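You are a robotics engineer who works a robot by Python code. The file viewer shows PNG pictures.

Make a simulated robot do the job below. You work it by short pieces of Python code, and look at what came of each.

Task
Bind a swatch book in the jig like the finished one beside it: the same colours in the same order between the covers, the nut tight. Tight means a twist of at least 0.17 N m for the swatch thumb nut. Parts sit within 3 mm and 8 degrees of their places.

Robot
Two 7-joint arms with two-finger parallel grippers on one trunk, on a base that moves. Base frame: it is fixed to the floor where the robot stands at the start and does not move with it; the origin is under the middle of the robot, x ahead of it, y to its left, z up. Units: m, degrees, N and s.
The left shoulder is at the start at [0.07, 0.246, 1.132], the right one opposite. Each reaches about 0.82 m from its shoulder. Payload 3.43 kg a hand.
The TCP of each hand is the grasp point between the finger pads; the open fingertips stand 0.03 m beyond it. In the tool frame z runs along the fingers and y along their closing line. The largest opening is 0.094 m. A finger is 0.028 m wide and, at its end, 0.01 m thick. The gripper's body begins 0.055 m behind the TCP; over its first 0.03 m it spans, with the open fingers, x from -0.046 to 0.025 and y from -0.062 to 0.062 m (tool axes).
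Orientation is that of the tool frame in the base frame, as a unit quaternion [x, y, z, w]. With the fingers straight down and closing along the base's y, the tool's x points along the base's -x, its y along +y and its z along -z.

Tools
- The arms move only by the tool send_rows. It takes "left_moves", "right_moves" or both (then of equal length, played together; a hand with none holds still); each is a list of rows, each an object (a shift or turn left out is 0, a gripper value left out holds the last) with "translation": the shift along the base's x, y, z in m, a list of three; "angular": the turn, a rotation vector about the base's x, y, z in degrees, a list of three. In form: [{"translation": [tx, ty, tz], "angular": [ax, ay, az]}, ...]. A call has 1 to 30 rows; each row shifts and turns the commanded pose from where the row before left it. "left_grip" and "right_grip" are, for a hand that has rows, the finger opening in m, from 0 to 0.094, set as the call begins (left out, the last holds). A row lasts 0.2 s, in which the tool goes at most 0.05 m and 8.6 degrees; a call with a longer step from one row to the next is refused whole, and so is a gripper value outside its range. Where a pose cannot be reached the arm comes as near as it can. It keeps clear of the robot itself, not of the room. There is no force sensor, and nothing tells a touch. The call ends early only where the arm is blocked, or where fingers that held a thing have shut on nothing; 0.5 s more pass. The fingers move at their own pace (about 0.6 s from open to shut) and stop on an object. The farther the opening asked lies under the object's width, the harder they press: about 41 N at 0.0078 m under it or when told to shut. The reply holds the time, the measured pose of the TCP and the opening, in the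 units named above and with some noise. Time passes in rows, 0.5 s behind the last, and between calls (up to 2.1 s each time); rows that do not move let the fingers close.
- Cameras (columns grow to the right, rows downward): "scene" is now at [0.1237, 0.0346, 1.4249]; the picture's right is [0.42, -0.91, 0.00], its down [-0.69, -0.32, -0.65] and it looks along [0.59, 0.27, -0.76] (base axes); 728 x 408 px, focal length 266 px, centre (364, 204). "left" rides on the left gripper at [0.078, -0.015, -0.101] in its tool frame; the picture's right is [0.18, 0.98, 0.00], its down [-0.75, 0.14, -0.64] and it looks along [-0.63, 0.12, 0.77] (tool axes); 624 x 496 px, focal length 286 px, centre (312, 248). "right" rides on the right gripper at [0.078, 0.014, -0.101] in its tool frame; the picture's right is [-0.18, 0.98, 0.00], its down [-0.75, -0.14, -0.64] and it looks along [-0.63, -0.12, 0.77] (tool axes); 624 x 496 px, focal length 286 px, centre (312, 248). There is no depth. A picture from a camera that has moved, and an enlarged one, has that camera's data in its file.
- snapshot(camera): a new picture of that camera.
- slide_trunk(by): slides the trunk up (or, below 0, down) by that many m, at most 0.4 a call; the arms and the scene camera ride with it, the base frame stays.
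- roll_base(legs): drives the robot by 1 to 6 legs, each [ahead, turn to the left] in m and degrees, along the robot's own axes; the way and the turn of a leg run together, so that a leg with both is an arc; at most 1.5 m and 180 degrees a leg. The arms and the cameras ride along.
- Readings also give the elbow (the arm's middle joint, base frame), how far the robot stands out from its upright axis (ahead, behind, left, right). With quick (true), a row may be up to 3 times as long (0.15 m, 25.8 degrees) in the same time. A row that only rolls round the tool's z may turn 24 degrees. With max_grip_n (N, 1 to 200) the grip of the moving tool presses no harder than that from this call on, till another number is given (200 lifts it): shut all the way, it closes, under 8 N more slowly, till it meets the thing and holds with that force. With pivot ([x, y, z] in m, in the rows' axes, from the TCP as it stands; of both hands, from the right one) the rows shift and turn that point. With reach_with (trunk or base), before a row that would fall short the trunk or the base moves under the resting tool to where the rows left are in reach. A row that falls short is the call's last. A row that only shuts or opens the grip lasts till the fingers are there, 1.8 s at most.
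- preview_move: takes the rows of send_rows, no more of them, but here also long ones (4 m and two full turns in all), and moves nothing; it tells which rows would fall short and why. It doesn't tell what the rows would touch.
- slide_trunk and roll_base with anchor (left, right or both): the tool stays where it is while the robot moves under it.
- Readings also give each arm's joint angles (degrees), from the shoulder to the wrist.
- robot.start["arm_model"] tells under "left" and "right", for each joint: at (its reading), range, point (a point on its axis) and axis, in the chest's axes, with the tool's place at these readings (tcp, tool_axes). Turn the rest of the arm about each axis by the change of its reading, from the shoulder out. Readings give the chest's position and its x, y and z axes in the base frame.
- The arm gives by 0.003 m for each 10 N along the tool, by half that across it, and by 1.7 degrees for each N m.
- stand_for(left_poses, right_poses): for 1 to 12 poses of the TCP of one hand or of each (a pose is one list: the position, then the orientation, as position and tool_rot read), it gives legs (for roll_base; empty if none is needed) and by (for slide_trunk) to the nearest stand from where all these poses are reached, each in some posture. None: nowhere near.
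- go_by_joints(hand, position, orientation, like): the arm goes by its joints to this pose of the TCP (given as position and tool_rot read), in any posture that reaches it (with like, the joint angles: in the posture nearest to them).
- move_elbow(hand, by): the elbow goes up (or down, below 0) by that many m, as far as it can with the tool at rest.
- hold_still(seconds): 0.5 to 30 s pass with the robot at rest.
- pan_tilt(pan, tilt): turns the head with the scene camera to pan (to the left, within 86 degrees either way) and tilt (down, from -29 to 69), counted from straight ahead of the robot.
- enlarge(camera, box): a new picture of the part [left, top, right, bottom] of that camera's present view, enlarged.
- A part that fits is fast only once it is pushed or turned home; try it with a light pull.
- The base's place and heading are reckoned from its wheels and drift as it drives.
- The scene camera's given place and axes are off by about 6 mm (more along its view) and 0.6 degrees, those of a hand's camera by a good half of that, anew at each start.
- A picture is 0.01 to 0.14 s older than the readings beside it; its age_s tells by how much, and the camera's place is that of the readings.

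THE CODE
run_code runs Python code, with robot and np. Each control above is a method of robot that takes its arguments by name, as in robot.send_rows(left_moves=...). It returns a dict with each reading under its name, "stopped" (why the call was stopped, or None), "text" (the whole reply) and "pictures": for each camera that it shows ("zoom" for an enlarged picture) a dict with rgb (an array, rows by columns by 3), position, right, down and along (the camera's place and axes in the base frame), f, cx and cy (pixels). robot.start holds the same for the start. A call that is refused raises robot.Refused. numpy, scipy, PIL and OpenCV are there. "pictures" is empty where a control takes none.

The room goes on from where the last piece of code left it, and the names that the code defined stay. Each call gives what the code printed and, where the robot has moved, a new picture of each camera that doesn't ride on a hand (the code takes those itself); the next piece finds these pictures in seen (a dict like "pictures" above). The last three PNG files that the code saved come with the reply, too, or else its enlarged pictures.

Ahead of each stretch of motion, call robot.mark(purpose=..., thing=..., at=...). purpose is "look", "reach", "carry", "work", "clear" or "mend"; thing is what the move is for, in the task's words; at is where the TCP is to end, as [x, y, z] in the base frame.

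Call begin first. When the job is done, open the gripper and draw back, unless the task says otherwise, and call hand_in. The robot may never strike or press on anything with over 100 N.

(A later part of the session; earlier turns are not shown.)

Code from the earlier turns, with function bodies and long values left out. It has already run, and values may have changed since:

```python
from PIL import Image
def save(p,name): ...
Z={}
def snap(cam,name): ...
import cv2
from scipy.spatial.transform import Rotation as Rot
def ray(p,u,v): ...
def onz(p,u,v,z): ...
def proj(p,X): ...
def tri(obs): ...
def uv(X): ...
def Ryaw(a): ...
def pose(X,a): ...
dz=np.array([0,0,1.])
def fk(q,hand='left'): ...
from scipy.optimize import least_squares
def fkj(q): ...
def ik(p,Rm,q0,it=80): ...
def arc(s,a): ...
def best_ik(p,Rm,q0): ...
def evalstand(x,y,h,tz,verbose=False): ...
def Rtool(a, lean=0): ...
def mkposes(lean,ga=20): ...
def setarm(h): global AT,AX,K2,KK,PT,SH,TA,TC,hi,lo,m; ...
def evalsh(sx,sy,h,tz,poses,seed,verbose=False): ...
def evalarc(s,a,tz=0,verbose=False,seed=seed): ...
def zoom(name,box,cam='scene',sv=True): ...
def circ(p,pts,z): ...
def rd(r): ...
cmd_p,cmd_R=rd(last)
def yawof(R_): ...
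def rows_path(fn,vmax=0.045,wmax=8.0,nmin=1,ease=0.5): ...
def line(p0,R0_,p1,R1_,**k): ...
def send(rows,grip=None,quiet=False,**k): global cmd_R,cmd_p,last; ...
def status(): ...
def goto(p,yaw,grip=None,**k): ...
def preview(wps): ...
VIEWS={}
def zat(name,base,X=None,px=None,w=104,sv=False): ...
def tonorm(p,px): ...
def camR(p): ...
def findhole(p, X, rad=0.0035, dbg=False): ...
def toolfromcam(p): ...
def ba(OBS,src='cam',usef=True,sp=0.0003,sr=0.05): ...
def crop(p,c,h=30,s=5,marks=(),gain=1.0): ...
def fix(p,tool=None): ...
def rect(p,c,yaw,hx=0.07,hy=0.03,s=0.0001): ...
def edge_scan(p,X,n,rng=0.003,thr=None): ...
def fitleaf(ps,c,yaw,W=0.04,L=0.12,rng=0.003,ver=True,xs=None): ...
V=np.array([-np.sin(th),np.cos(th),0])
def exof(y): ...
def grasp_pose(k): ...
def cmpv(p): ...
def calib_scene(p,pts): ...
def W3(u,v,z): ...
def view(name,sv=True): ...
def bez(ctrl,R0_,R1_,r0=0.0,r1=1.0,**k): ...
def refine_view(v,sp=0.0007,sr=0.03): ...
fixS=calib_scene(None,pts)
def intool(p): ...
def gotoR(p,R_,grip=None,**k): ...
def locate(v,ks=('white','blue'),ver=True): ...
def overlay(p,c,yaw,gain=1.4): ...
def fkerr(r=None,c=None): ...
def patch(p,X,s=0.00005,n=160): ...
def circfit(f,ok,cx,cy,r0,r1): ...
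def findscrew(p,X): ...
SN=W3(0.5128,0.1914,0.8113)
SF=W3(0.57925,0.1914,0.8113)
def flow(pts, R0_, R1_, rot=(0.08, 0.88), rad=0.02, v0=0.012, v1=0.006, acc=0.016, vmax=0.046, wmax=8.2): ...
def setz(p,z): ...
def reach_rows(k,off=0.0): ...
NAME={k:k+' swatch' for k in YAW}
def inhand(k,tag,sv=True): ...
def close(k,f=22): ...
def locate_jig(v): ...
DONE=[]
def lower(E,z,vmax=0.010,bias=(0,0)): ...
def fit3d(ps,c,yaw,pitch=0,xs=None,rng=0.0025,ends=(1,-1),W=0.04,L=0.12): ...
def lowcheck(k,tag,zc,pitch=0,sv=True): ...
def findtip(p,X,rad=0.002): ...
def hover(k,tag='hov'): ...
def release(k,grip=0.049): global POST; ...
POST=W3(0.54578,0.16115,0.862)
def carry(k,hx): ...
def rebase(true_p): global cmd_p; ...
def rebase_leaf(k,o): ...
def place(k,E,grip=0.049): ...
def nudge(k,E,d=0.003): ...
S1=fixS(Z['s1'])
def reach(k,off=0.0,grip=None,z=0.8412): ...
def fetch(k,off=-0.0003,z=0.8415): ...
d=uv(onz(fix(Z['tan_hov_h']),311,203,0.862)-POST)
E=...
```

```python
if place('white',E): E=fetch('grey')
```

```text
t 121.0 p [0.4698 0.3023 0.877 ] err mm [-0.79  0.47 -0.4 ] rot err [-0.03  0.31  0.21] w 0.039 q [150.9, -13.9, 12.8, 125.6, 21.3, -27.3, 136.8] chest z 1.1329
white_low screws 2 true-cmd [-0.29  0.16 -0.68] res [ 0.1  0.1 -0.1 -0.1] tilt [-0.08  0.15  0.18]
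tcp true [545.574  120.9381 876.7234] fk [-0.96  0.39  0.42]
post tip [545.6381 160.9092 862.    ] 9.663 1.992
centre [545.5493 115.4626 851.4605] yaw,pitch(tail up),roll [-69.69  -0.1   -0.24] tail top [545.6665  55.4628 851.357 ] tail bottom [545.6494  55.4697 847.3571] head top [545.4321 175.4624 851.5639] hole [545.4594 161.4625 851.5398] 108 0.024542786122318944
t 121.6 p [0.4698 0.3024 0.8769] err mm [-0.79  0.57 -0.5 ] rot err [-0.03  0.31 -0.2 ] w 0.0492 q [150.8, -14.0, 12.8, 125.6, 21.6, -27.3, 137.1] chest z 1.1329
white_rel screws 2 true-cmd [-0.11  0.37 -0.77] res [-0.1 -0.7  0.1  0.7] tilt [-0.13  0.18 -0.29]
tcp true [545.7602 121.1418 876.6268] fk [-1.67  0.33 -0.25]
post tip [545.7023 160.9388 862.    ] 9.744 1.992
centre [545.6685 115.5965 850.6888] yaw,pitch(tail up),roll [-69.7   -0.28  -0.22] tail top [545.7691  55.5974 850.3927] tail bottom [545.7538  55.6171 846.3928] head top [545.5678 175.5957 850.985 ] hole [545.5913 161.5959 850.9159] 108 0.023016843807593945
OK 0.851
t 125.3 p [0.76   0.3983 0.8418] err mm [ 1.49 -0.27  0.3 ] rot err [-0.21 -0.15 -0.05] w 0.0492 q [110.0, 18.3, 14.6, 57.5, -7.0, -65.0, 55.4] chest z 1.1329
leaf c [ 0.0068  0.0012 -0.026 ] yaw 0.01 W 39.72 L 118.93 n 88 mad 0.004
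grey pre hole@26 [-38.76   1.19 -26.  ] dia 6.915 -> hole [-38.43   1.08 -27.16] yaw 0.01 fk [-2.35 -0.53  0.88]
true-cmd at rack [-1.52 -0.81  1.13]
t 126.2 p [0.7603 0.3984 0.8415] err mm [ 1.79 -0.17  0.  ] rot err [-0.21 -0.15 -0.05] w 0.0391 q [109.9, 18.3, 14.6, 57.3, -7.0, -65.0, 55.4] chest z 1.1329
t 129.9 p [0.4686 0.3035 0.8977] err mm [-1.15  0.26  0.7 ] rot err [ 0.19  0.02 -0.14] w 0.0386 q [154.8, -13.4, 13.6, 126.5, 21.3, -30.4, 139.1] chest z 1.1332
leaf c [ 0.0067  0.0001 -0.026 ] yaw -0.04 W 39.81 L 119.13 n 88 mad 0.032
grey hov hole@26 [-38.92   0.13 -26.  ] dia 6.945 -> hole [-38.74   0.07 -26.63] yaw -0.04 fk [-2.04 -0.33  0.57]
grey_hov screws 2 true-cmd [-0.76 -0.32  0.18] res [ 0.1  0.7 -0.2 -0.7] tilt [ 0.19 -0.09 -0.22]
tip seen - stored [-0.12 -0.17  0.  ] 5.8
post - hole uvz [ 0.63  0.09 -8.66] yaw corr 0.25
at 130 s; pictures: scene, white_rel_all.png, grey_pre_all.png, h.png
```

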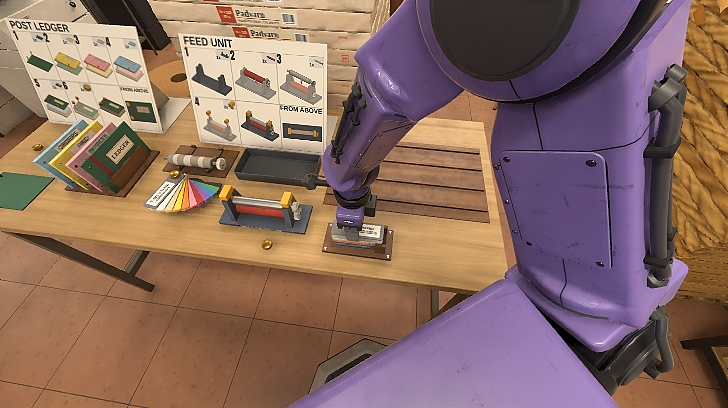

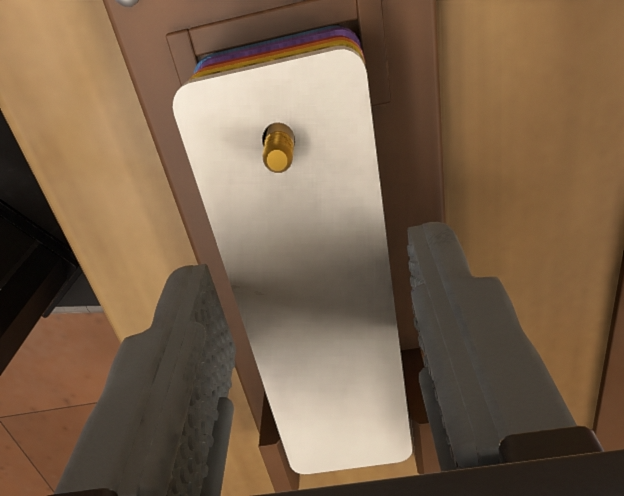

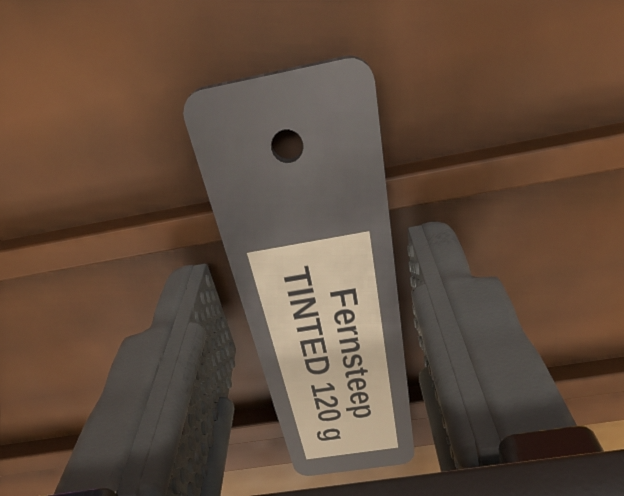

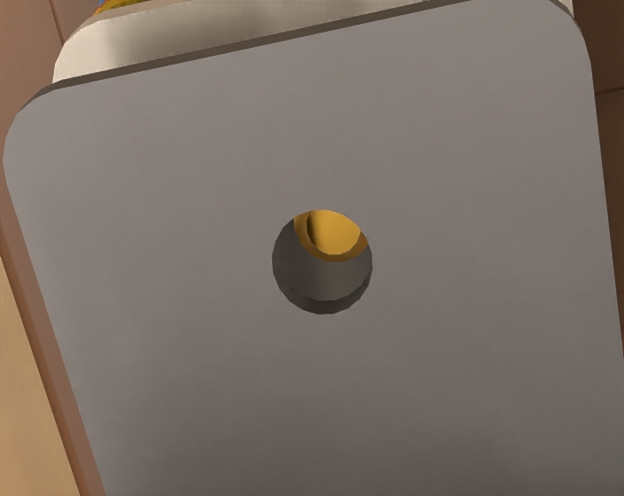

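```python
ok=place('grey',E); print(ok,uv(POST)*1000)
a=fixS(zoom('s_nut',[246,232,289,256])); zoom('s_jig',[315,205,405,266])
a1=fixS(Z['s1_nutA'])
for z in [0.809,0.811,0.813]:
    c,d=circ(a1,[(267,212),(295,155),(362,128),(415,150),(430,190),(400,250),(340,272),(285,252)],z); print(z,uv([*c,z])*1000,d)
c,d=circ(a1,[(448,205),(440,245),(412,280),(380,296),(345,300),(312,288)],0.8012); print('bottom',uv([*c,0])*1000,d)
print('feed unit base front',uv(onz(S1,220,222,0.81)),uv(onz(S1,305,232,0.81)))
for n,s,l in [('cap L',(226,192),(492,180)),('cap R',(286,198),(351,198))]:
    print(n,uv(tri([(S1,*s),(Z['left0'],*l)])[0]))
```

```text
t 131.2 p [0.4703 0.3043 0.8822] err mm [0.54 1.2  0.37] rot err [ 0.19  0.02 -0.2 ] w 0.0386 q [151.9, -13.7, 13.1, 125.9, 21.0, -27.8, 137.8] chest z 1.1332
grey_low screws 2 true-cmd [ 0.42 -0.67  0.55] res [-0.2 -0.5  0.2  0.5] tilt [ 0.13 -0.13 -0.09]
tcp true [545.9549 121.5794 882.3761] fk [-0.98 -0.36  1.17]
post tip [545.5998 160.9499 862.    ] 9.823 2.155
centre [546.0306 114.4014 855.7065] yaw,pitch(tail up),roll [-70.    -0.25   0.08] tail top [545.8197  54.4023 855.4402] tail bottom [545.8251  54.4201 851.4402] head top [546.2415 174.4004 855.9728] hole [546.1923 160.4006 855.9106] 107 0.024372499968273315
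t 131.7 p [0.4703 0.3043 0.882 ] err mm [0.54 1.2  0.17] rot err [ 0.19  0.02 -0.2 ] w 0.0493 q [151.9, -13.7, 13.0, 125.9, 20.9, -27.7, 137.8] chest z 1.1332
grey_rel screws 2 true-cmd [ 0.51 -0.73  0.32] res [-0.2 -0.5  0.2  0.5] tilt [ 0.15 -0.13 -0.1 ]
tcp true [546.0412 121.5167 882.1515] fk [-0.11 -0.73  1.26]
post tip [545.5998 160.9499 862.    ] 9.817 2.08
centre [546.1088 114.5104 853.4728] yaw,pitch(tail up),roll [-69.95  -0.3   -0.13] tail top [545.9568  54.5114 853.1634] tail bottom [545.9477  54.532  849.1634] head top [546.2608 174.5094 853.7822] hole [546.2253 160.5096 853.71  ] 108 0.04597730537704744
NOT FLAT 0.855
False [545.6554 160.9561 862.    ]
0.809 [505.7509 338.5933 809.    ] 0.024657425730235664
0.811 [504.9245 337.6658 811.    ] 0.024575528935987957
0.813 [504.098  336.7382 813.    ] 0.024493632141748472
bottom [504.7943 337.5945   0.    ] 0.02449038645660648
feed unit base front [0.5483 0.4795 0.81  ] [0.5501 0.2524 0.81  ]
cap L [0.58   0.4342 0.9054]
cap R [0.5805 0.2888 0.904 ]
at 132 s; pictures: scene, grey_rel_all.png, s_nut.png, s_jig.png
```

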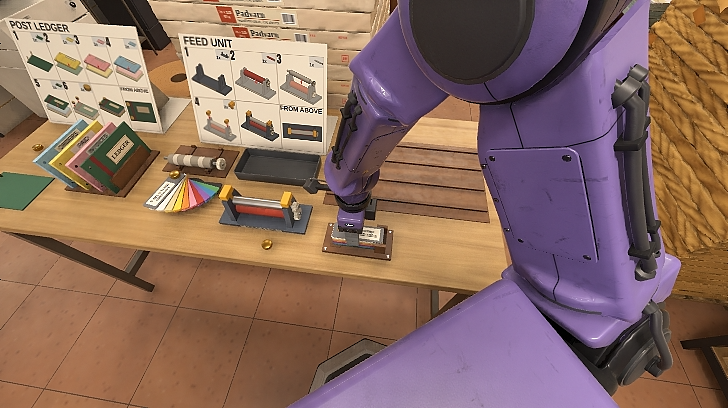

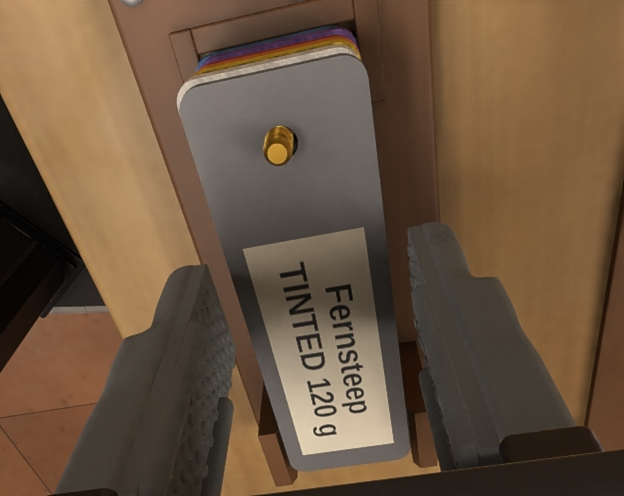

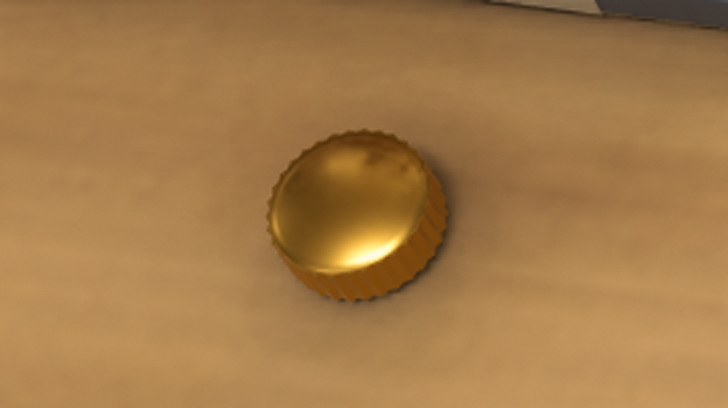

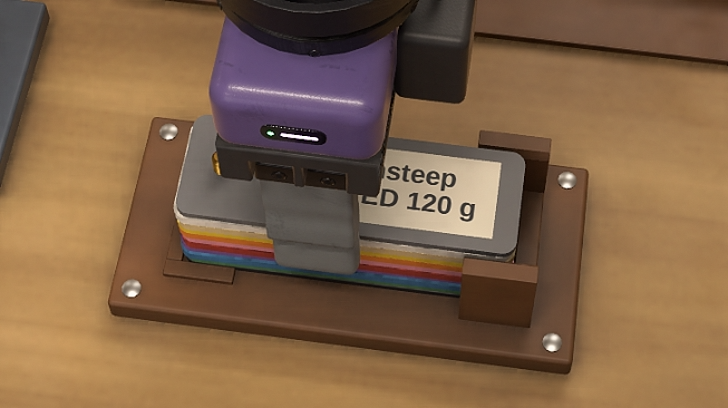

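```python
DONE.append('grey')
F1=fixS(zoom('s_feed',[255,180,325,240]))
Image.fromarray(crop(Z['r1'],(295,40),50,7)).save('t.png')
NUT=W3(0.5049,0.3376,0.8012)
preview([(setz(cmd_p,0.915),-70),(setz(0.5*(cmd_p+NUT),0.915),20),(setz(NUT,0.89),110),(setz(NUT,0.8327),110),(setz(NUT,0.90),110),(setz(POST,0.915),230),(setz(POST,0.886),230),(setz(POST,0.886),120),(setz(POST,0.886),10),(setz(POST,0.886),-95)])
```

```text
every row is in reach
at 132 s; pictures: scene, s_feed.png, t.png
```

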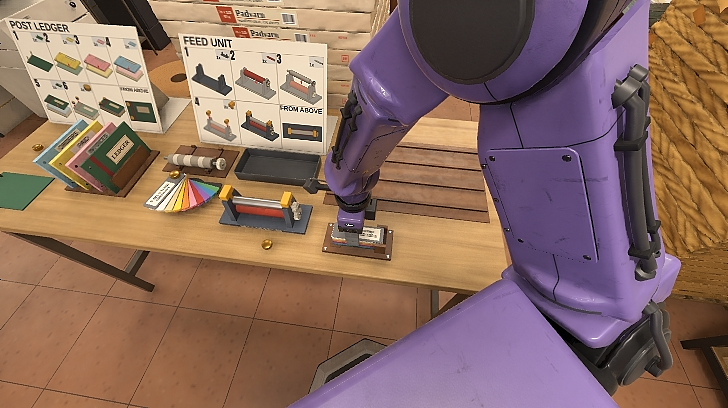

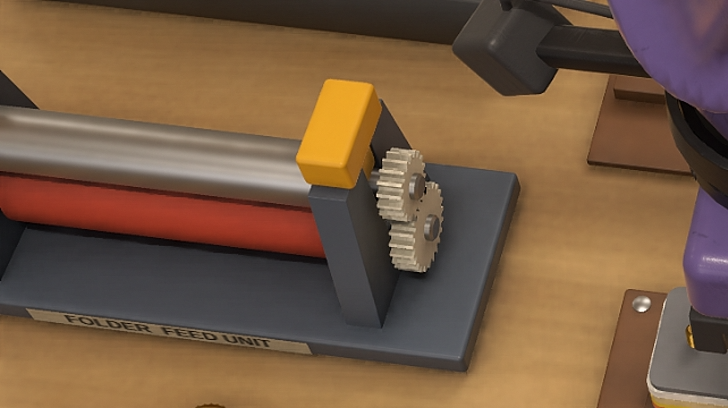

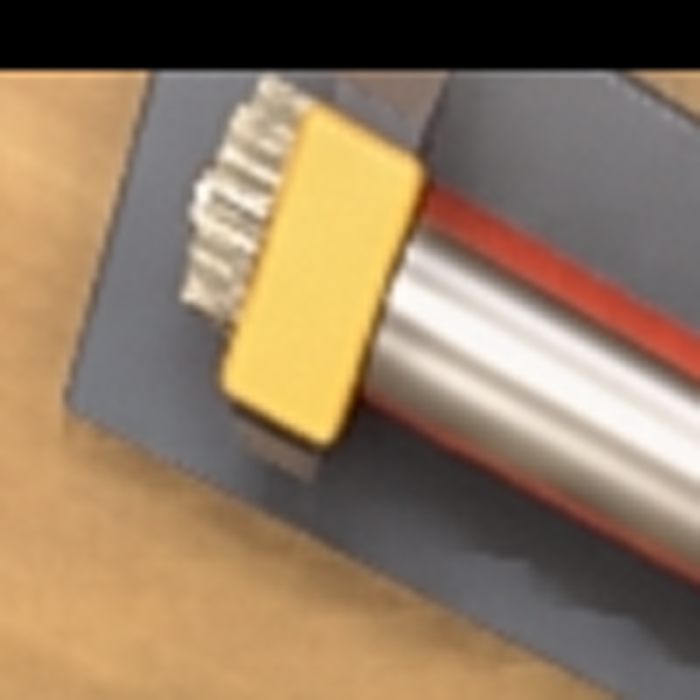

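```python
r1=fix(Z['r1']); cp=lambda x,y:(245+x/7,-10+y/7)
for n,s,l in [('cap near +v',(296,160),cp(425,160)),('cap near -v',(347,164),cp(312,100)),('cap far +v',(326,80),cp(330,450)),('cap far -v',(373,83),cp(220,390))]:
    X=tri([(F1,*s),(r1,*l)]); print(n,uv(X[0]),X[1])
print('upright base',uv(onz(F1,345,323,0.811)),uv(onz(F1,381,327,0.811)))
for z in [0.87,0.88,0.89]: print('upright top',uv(onz(F1,309,198,z)),'roller',uv(onz(F1,150,152,z)))
print('base front',uv(onz(F1,465,358,0.811)))
```

```text
cap near +v [0.5697 0.2999 0.9013] [0.0004, 0.0004]
cap near -v [0.5707 0.2829 0.9006] [0.0009, 0.0009]
cap far +v [0.6063 0.301  0.8983] [0.0002, 0.0002]
cap far -v [0.606  0.2834 0.9001] [0.0002, 0.0002]
upright base [0.5563 0.3007 0.811 ] [0.5565 0.2867 0.811 ]
upright top [0.5741 0.3047 0.87  ] roller [0.5854 0.3679 0.87  ]
upright top [0.5682 0.3001 0.88  ] roller [0.5793 0.3622 0.88  ]
upright top [0.5624 0.2956 0.89  ] roller [0.5733 0.3565 0.89  ]
base front [0.548  0.2519 0.811 ]
at 132 s; pictures: none, as the robot has not moved
```

```python
g=setz(NUT,0.8330)
rows=flow([cmd_p,setz(cmd_p,0.928),setz(g,0.935),g],cmd_R,Ryaw(105),rad=[(0.025,0.04),(0.045,0.05)],rot=(0.07,0.82),v1=0.001,v0=0.006,wmax=8.4)
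P_=cmd_p+np.cumsum([r['translation'] for r in rows],0); Y_=-70+np.cumsum([r['angular'][2] for r in rows])
print(len(rows)); assert Y_[-1]>100
t=robot.preview_move(right_moves=rows)['text']; assert 'every row' in t,t
robot.mark(purpose='reach',thing='swatch thumb nut',at=[float(x) for x in g]); send(rows)
p=view('nut_pre'); q=intool(zat('nut_pre_h',p,px=proj(intool(p),[0,0,-0.022]),w=104,sv=True))
def nutov(q,zt,c=(0,0)):
    ims=[]
    for z in (zt,zt-0.010):
        im=rect(q,[0,0,z],0,0.02,0.02,0.00006).copy(); n=im.shape[0]/2
        cv2.circle(im,(int(n+c[0]/0.00006),int(n-c[1]/0.00006)),200,(0,255,0),1); ims.append(im)
    return np.hstack(ims)
Image.fromarray(nutov(q,-0.022)).save('t.png')
```

```text
26
t 137.3 p [0.3564 0.4916 0.8323] err mm [-0.87  0.42 -0.7 ] rot err [-0.23 -0.11 -0.21] w 0.0493 q [112.3, -9.3, 43.0, 78.8, -33.1, -59.6, 29.8] chest z 1.133
at 138 s; pictures: scene, nut_pre.png, nut_pre_h.png, t.png
```

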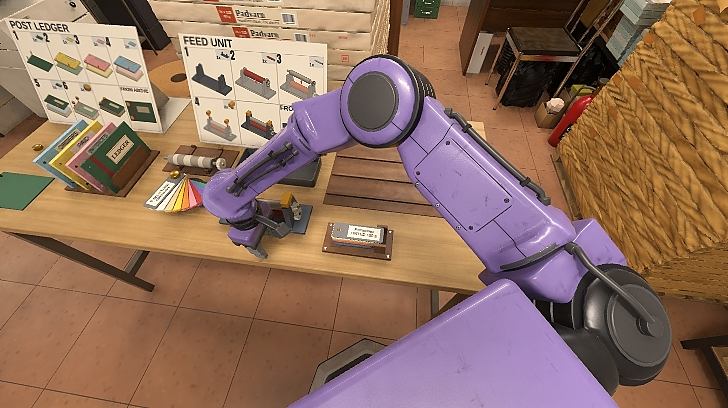

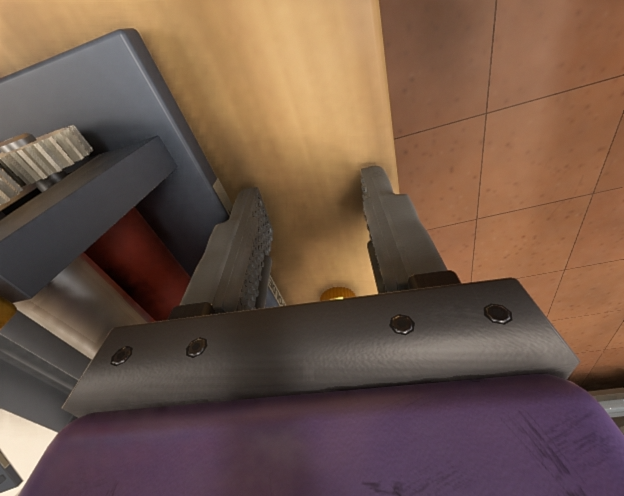

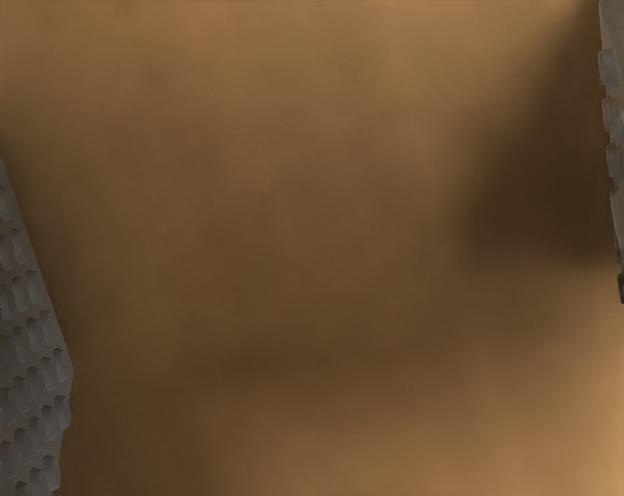

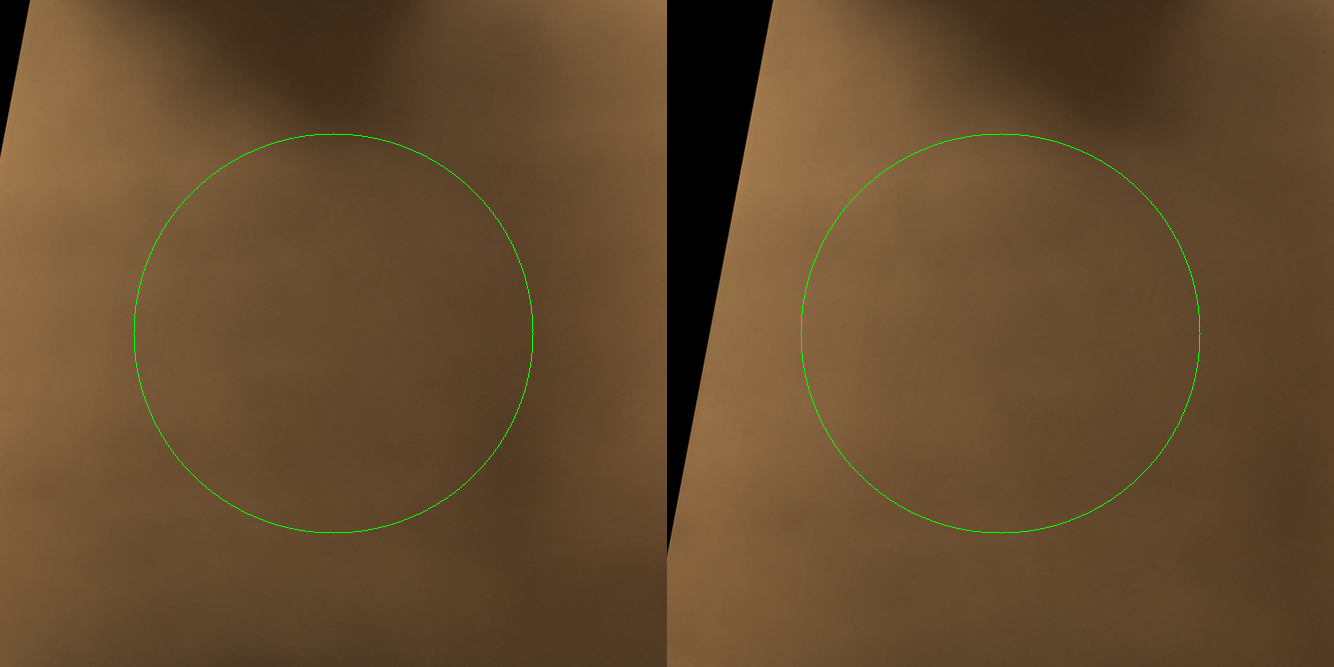

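```python
p=VIEWS['nut_pre']; q=fix(zat('nut_far',p,px=(338,290),w=104,sv=True))
print(uv(onz(fix(p),337,287,0.8012)),fkerr())
zoom('s_now',[205,185,335,270]); 
for a,y in zip(P_,Y_): print(uv(a),round(y))
snap('left','leftnow')
```

```text
[0.5079 0.4045 0.8012] [-0.83  1.06  0.8 ]
[0.546  0.1215 0.8958] -70
[0.5455 0.1242 0.9144] -64
[0.5439 0.1326 0.9228] -55
[0.5418 0.1435 0.9271] -47
[0.5396 0.1552 0.929 ] -39
[0.5374 0.167  0.9295] -31
[0.5351 0.1788 0.9299] -22
[0.5329 0.1906 0.9302] -14
[0.5306 0.2024 0.9306] -6
[0.5284 0.2142 0.931 ] 3
[0.5261 0.226  0.9314] 11
[0.5239 0.2378 0.9318] 19
[0.5216 0.2497 0.9322] 27
[0.5194 0.2615 0.9325] 36
[0.5171 0.2733 0.9329] 44
[0.5149 0.2851 0.9333] 52
[0.5127 0.2969 0.9336] 60
[0.5104 0.3086 0.9322] 69
[0.5083 0.3195 0.9279] 77
[0.5067 0.3283 0.92  ] 85
[0.5056 0.334  0.9094] 94
[0.505  0.3369 0.897 ] 102
[0.5049 0.3376 0.8709] 105
[0.5049 0.3376 0.8505] 105
[0.5049 0.3376 0.8379] 105
[0.5049 0.3376 0.833 ] 105
at 138 s; pictures: nut_far.png, s_now.png, leftnow.png
```

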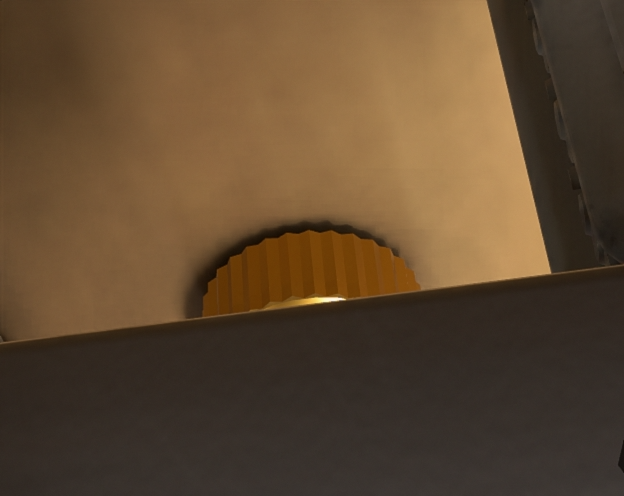

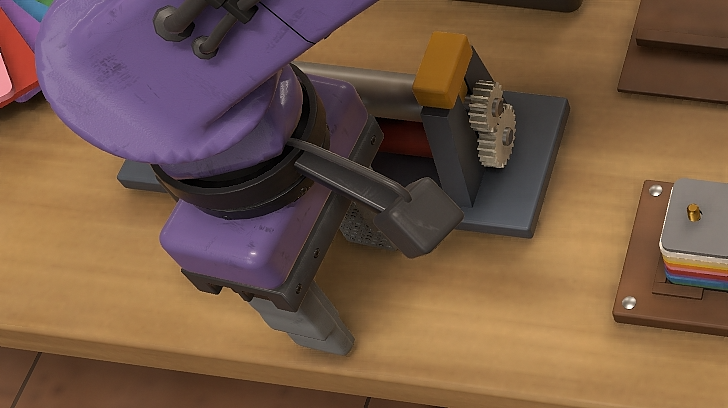

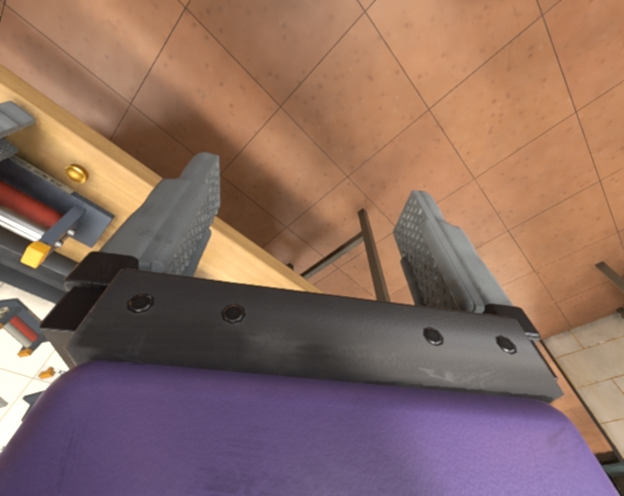

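```python
q=fix(Z['nut_far']); pts_=[(203,296),(216,270),(232,255),(255,243),(287,233),(310,230),(331,230),(352,233),(372,239),(390,248),(404,259),(415,272),(421,287)]
c,d=circ(q,pts_,0.8012); print(uv([*c,0])*1000,d)
X=np.array([onz(q,*a,0.8012)[:2] for a in pts_]); s=least_squares(lambda x:np.linalg.norm(X-x,axis=1)-0.0122,c); print(uv([*s.x,0])*1000)
Lz=zoom('L_nut',[0,120,130,275],'left'); print(uv(onz(Z['leftnow'],76,173,0.811))*1000)
# rail half-length from the hand picture
t_=intool(VIEWS['nut_pre']); print(onz(t_,113,328,0.055),onz(t_,514,279,0.055))
```

```text
[510.0235 416.5142   0.    ] 0.02538733201376673
[509.8575 415.9254   0.    ]
[500.5049 412.816  811.    ]
[-0.0231 -0.0475  0.055 ] [-0.0229  0.0473  0.055 ]
at 138 s; pictures: L_nut.png
```

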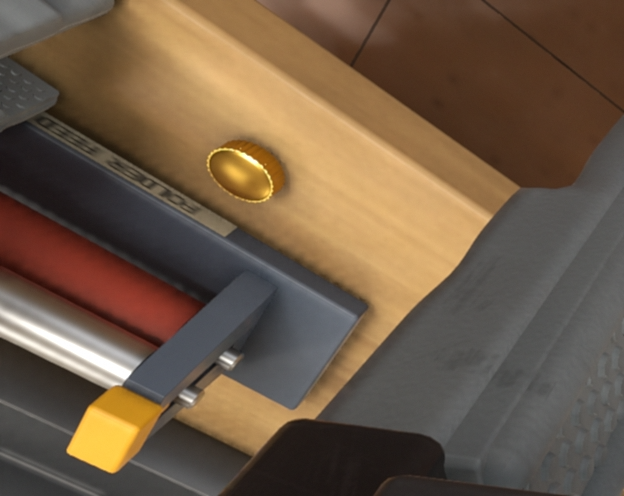

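```python
NUT=W3(0.5097,0.4160,0.8012); g=setz(NUT,0.8330)
rows=bez([cmd_p,cmd_p+0.022*dz+0.015*V,g+0.026*dz-0.004*V,g],cmd_R,Ryaw(111),vmax=0.028,ease=0.8)
t=robot.preview_move(right_moves=rows)['text']; assert 'every row' in t,t
robot.mark(purpose='reach',thing='swatch thumb nut',at=[float(x) for x in g]); send(rows,grip=0.040)
p=view('nut_pre2'); q=intool(zat('nut_pre2_h',p,px=proj(intool(p),[0,0,-0.024]),w=104,sv=True))
Image.fromarray(nutov(q,-0.022)).save('t.png'); print(fkerr())
```

```text
t 139.1 p [0.3342 0.5682 0.8332] err mm [-0.51  1.79  0.2 ] rot err [ 0.12 -0.22 -0.22] w 0.04 q [98.9, -20.2, 46.2, 48.1, -28.0, -75.3, 20.9] chest z 1.1331
[-1.1   0.77  0.93]
at 139 s; pictures: scene, nut_pre2.png, nut_pre2_h.png, t.png
```

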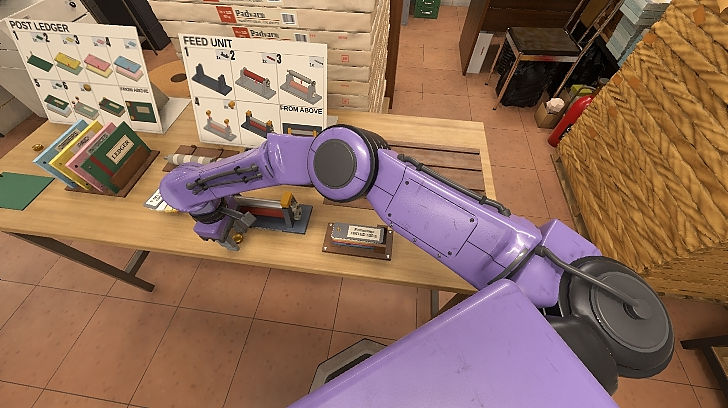

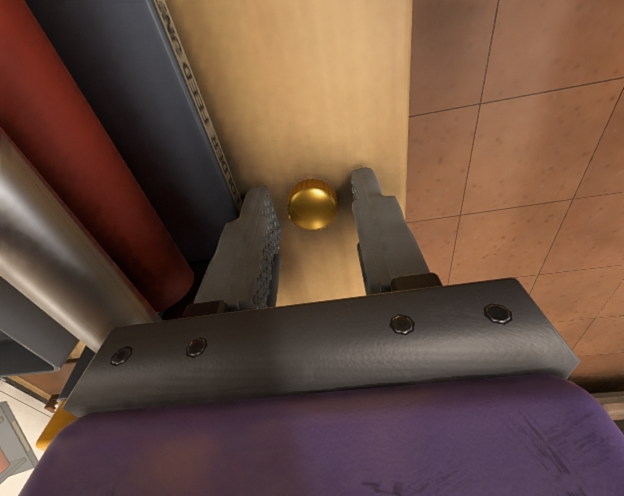

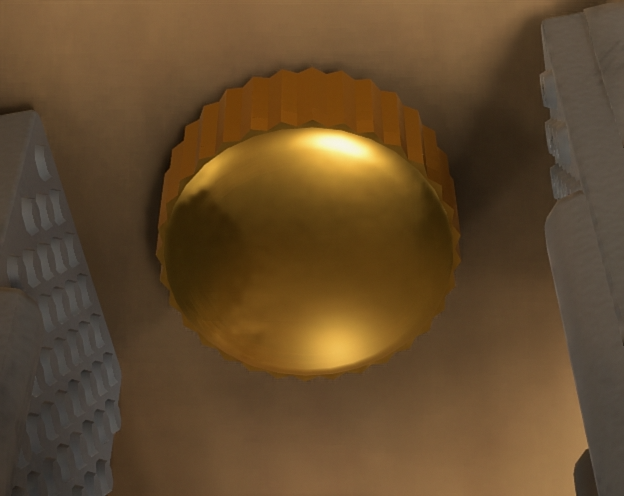

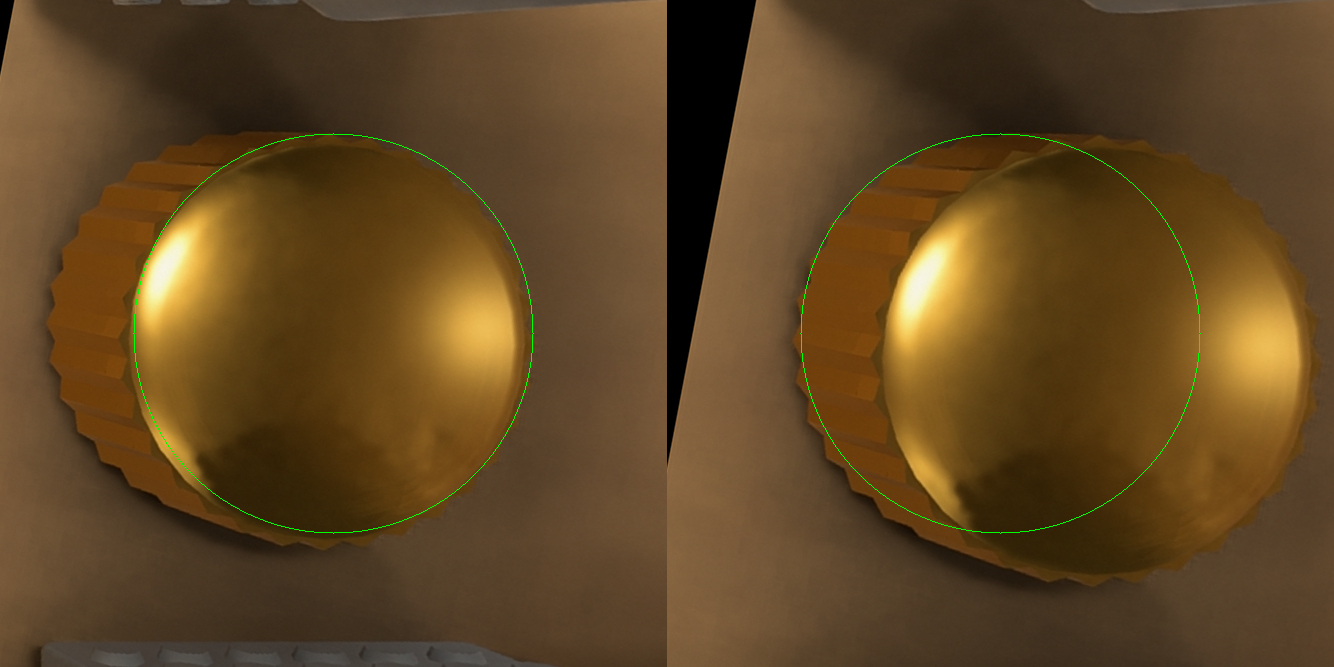

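```python
r=send([{}],grip=0.0,max_grip_n=25); assert 0.019<r['right_gripper_width']<0.026
t=setz(POST,0.926)
rows=flow([cmd_p,setz(cmd_p,0.94),setz(t,0.95),t],cmd_R,Ryaw(230),rad=[(0.045,0.05),(0.04,0.016)],rot=(0.17,0.93),v1=0.002,v0=0.006,wmax=8.4)
tt=robot.preview_move(right_moves=rows)['text']; assert 'every row' in tt,tt
robot.mark(purpose='carry',thing='swatch thumb nut onto the post',at=[float(x) for x in setz(POST,0.888)]); send(rows)
p=view('nut_hov'); q=intool(zat('nut_hov_h',p,px=proj(intool(p),[0,0,-0.024])+[0,-14],w=104,sv=True))
Image.fromarray(nutov(q,-0.022)).save('t.png'); print(fkerr()); cmpv(p)
```

```text
t 140.3 p [0.3339 0.5687 0.8335] err mm [-0.81  2.29  0.5 ] rot err [ 0.12 -0.22 -0.22] w 0.0238 q [98.9, -20.3, 46.2, 48.0, -27.9, -75.4, 20.9] chest z 1.1331
t 144.6 p [0.4565 0.3405 0.9254] err mm [-0.02  1.03 -0.6 ] rot err [-0.06 -0.15 -0.2 ] w 0.0238 q [111.7, 41.1, 65.0, 119.7, -55.1, -87.3, -75.2] chest z 1.1327
[-0.02 -0.08  0.81]
cam-cmd [ 1.95 -0.3   0.77] [-0.06 -0.16 -0.06] rd-cmd [0. 0. 0.] [-0.06 -0.16 -0.06] age 0.03
at 145 s; pictures: scene, nut_hov.png, nut_hov_h.png, t.png
```

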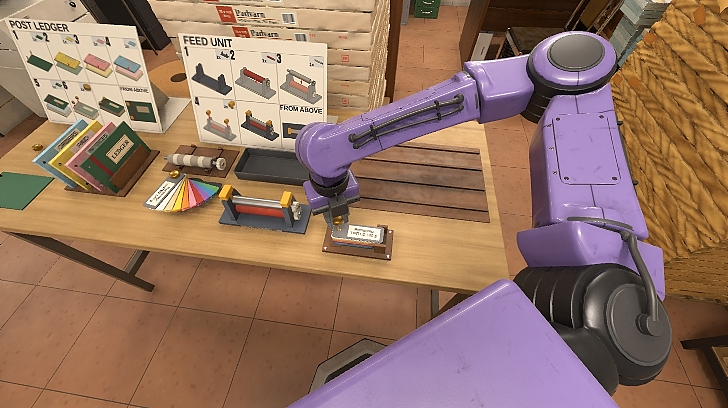

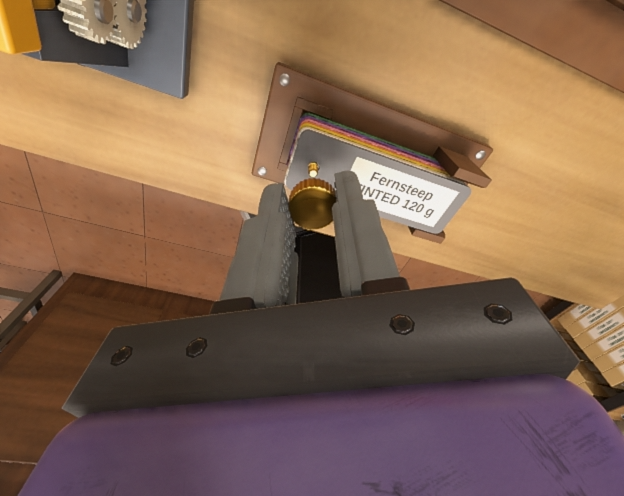

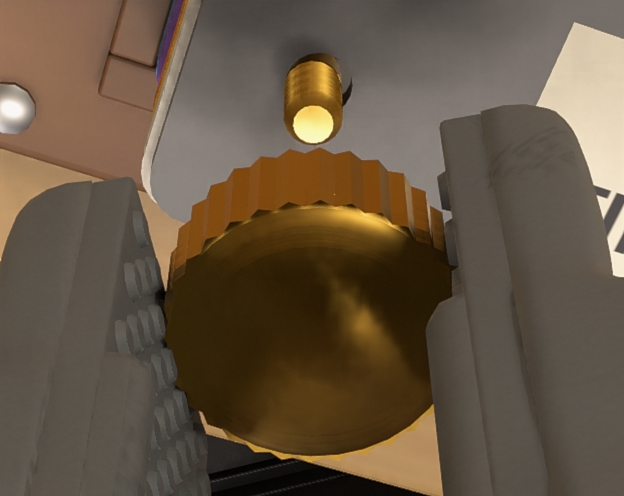

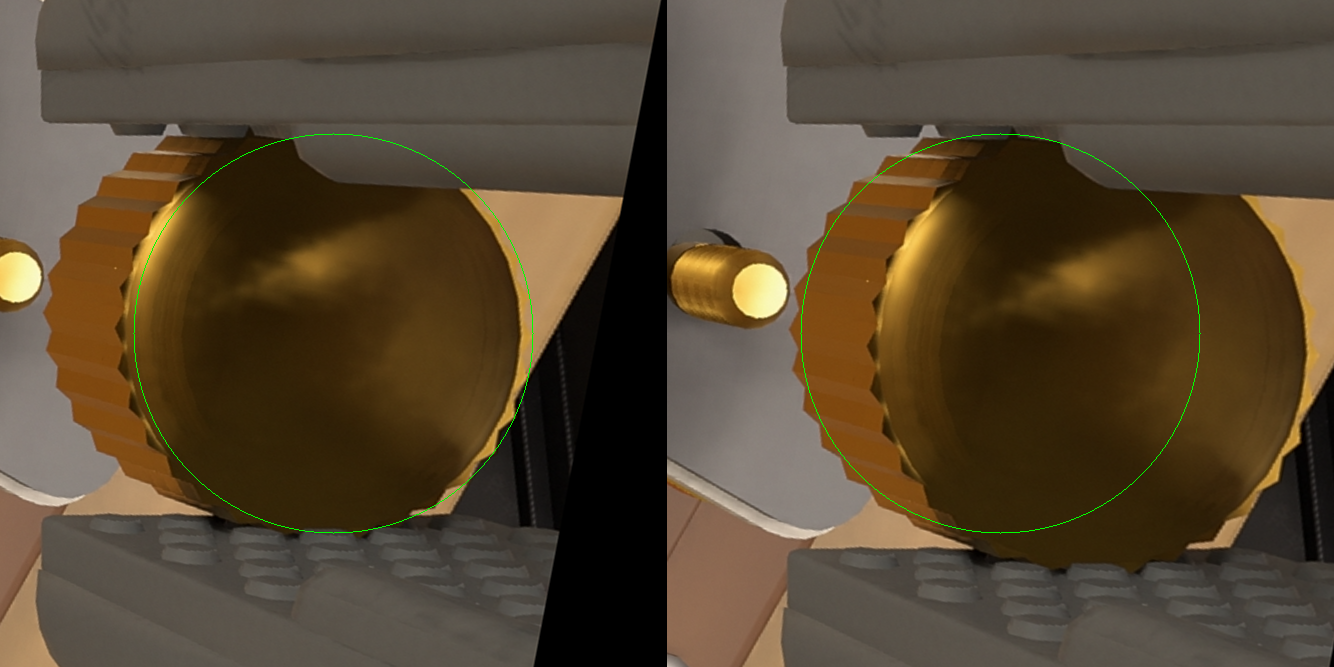

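```python
x=locate_jig('nut_hov'); p=VIEWS['nut_hov']; tp,tR=p['tool']
o=findtip(fix(Z['nut_hov_h']),POST); print('tip',uv(o[1])*1000,o[2]*1000,'stored',uv(POST)*1000)
NT=np.array([0.00035,0,0.032]); print('nut bottom',uv(tp+tR.apply(NT))*1000,'axis',tR.apply([0,0,1]))
X=W3(0.57925,0.0374,0.8113); q=zat('nut_hov_s3',p,px=proj(fix(p),X)); print('third screw',uv(findscrew(fix(q),X)[1])*1000)
zoom('s_jig',[315,200,405,262])
preview([(setz(POST,0.897),310),(setz(POST,0.886),310),(setz(POST,0.886),200),(setz(POST,0.886),90),(setz(POST,0.886),-10),(setz(POST,0.886),-50),(setz(POST,0.886),-90)])
```

```text
nut_hov screws 2 true-cmd [ 0.5  -0.08  0.07] res [ 0.   0.   0.  -0.1] tilt [  0.04  -0.18 -60.26]
tip [545.979  160.6772 862.    ] 9.944388643474788 stored [545.6554 160.9561 862.    ]
nut bottom [546.5353 160.9837 894.0731] axis [ 0.0029 -0.001  -1.    ]
third screw [579.3995  36.5786 811.3   ]
every row is in reach
at 145 s; pictures: scene, s_jig.png
```

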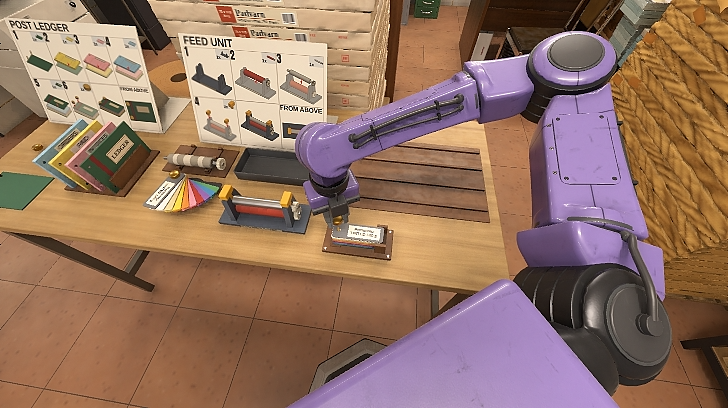

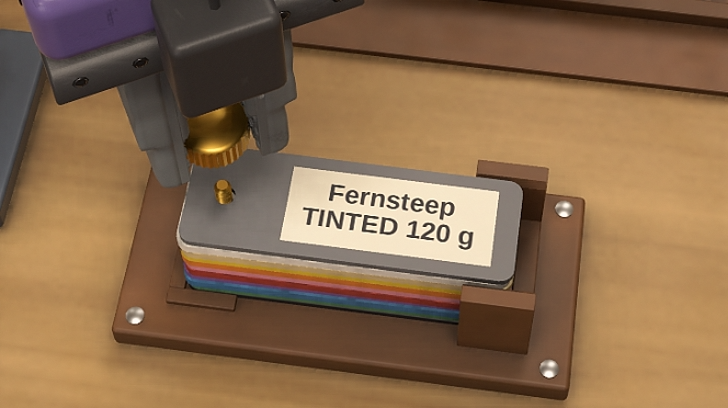

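```python
rebase(tp); POST=0.5*(POST+o[1])
Rn=Rot.from_rotvec([0,0.15,0],degrees=True)*Ryaw(300); t=setz(POST-Rn.apply(NT),0.8965)
gotoR(t,Rn,ease=0.2,wmax=8.5)
def locate_jig(v):
    p=VIEWS[v]; ob=[]
    for nm,X in (('N',SN),('F',SF),('N2',W3(0.5128,0.0370,0.8113)),('F2',W3(0.57925,0.0370,0.8113))):
        c=proj(fix(p),X)
        if not(8<c[0]<616 and 5<c[1]<300): continue
        q=zat(v+'_scr'+nm,p,px=c)
        try: o=findscrew(fix(q),X)
        except Exception: o=None
        if o and 0.0066<o[2]<0.0074 and o[3]<0.00015 and np.linalg.norm(o[1]-X)<0.005: ob.append((q,o[0],X,nm))
    tp,tR=p['cmd'][0],toolfromcam(p)[1]
    if not ob: print('no screws'); return np.zeros(3)
    def res(x):
        T=(tp+x[:3],Rot.from_rotvec(x[3:])*tR)
        return np.r_[np.concatenate([(proj(fix(q,T),X)-px)/q['f']/(0.0003 if len(nm)==1 else 0.001) for q,px,X,nm in ob]),x[:3]/[0.001,0.001,0.002],x[3:]/np.radians(0.04)]
    s=least_squares(res,np.zeros(6),x_scale=0.001); x=s.x; p['tool']=(tp+x[:3],Rot.from_rotvec(x[3:])*tR)
    print(v,'screws',[o[3] for o in ob],'true-cmd',(uv(x[:3])*1000).round(2),'res',s.fun[:2*len(ob)].round(1)); return x[:3]
def nutcheck(v):
    p=view(v); locate_jig(v); tp,tR=p['tool']; q=intool(zat(v+'_h',p,px=proj(intool(p),[0,0,-0.024])+[0,-4],w=104))
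    print('nut bottom - tip',(uv(tp+tR.apply(NT)-POST)*1000).round(2),'axis',tR.apply([0,0,1]),'yaw cmd',round(yawof(cmd_R),2),'lag',round((tR*cmd_R.inv()).as_rotvec(degrees=True)[2],2),'fk',fkerr())
    Image.fromarray(nutov(q,-0.022)).save('t.png'); zoom('s_'+v,[315,200,405,262])
nutcheck('nut_a')
```

```text
t 147.1 p [0.4567 0.3399 0.8967] err mm [-0.27  0.81  0.2 ] rot err [ 0.33  0.19 -0.26] w 0.0238 q [99.0, 43.5, 72.9, 119.5, -62.2, -91.8, -142.0] chest z 1.1321
nut_a screws ['N', 'F'] true-cmd [-0.48  0.38  0.19] res [-0.  -0.2  0.   0.2]
nut bottom - tip [-0.48  0.53  2.69] axis [-0.0043  0.0043 -1.    ] yaw cmd -60.0 lag -0.29 fk [-0.92  0.39 -0.04]
at 147 s; pictures: scene, nut_a.png, t.png, s_nut_a.png
```

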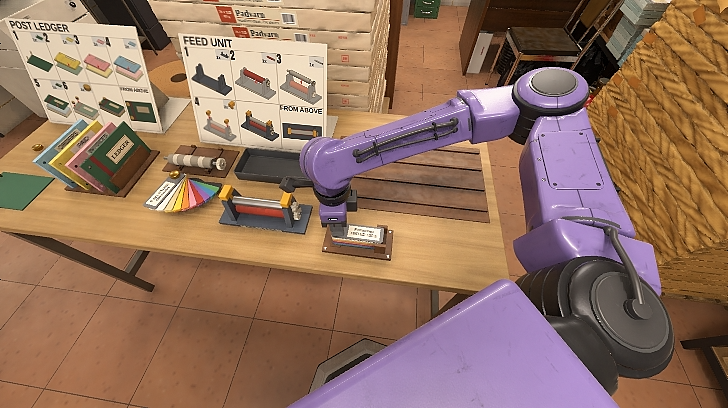

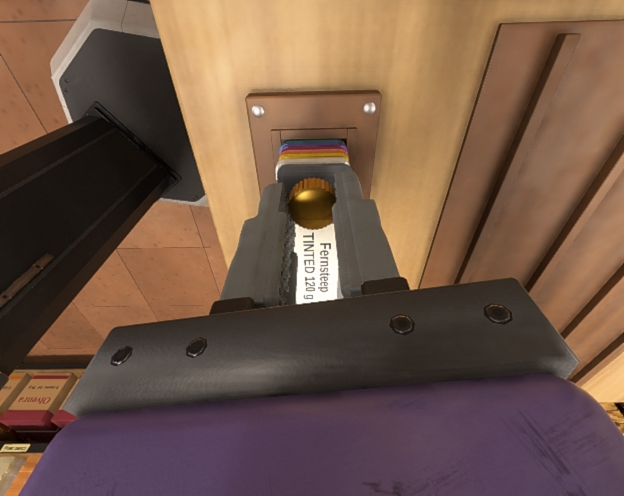

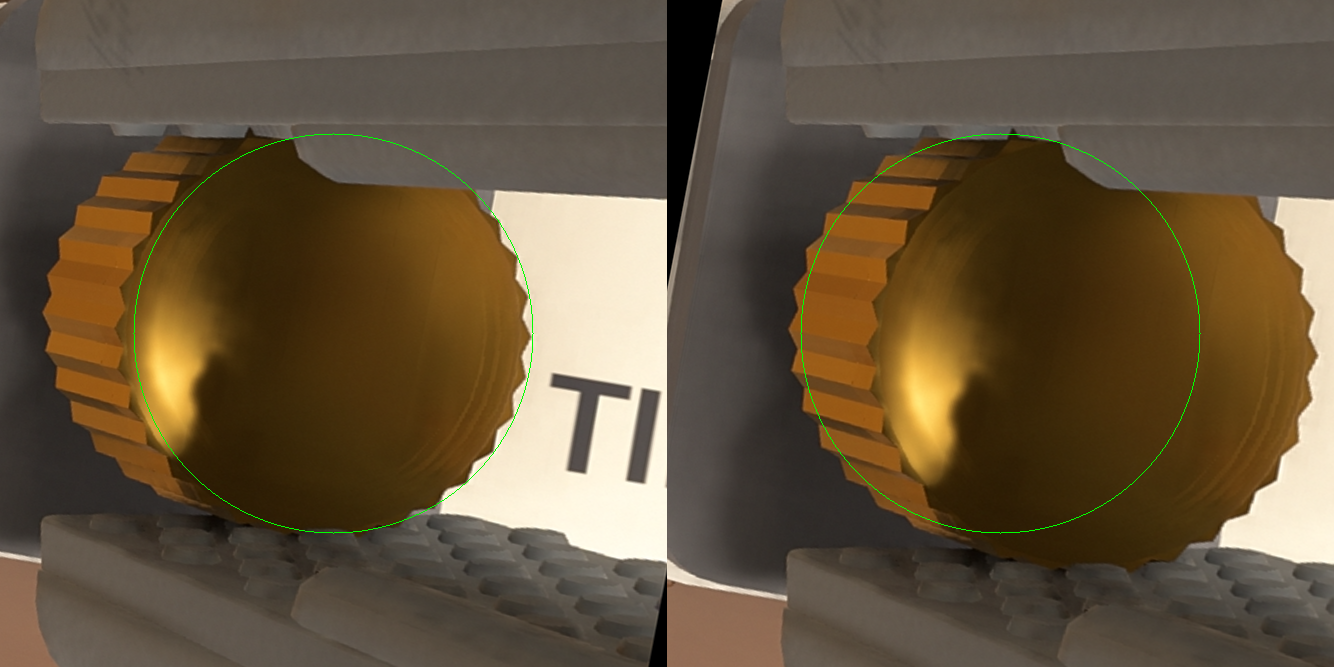

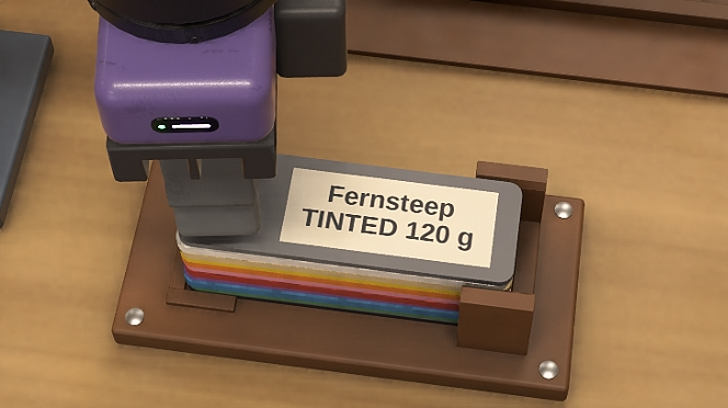

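```python
tp,tR=VIEWS['nut_a']['tool']; rebase(tp); e=POST-(tp+tR.apply(NT))
send([{'translation':[float(e[0]),float(e[1]),-0.0012],'angular':[-0.25,-0.12,0]},{'translation':[0,0,-0.002]},{'translation':[0,0,-0.002]},{'translation':[0,0,-0.002]},{'translation':[0,0,-0.0015]}])
nutcheck('nut_b')
```

```text
t 148.4 p [0.4564 0.3395 0.8896] err mm [-0.63  0.55  1.61] rot err [-0.01 -0.01 -0.16] w 0.0238 q [98.5, 43.1, 72.3, 118.9, -62.9, -91.5, -142.2] chest z 1.1323
nut_b screws ['N', 'F'] true-cmd [ 0.06 -0.02  2.39] res [-0.1  0.6  0.1 -0.6]
nut bottom - tip [ 0.1  -0.24 -3.62] axis [-0.0009 -0.0019 -1.    ] yaw cmd -60.0 lag -0.26 fk [0.18 0.02 2.49]
at 148 s; pictures: scene, nut_b.png, t.png, s_nut_b.png
```

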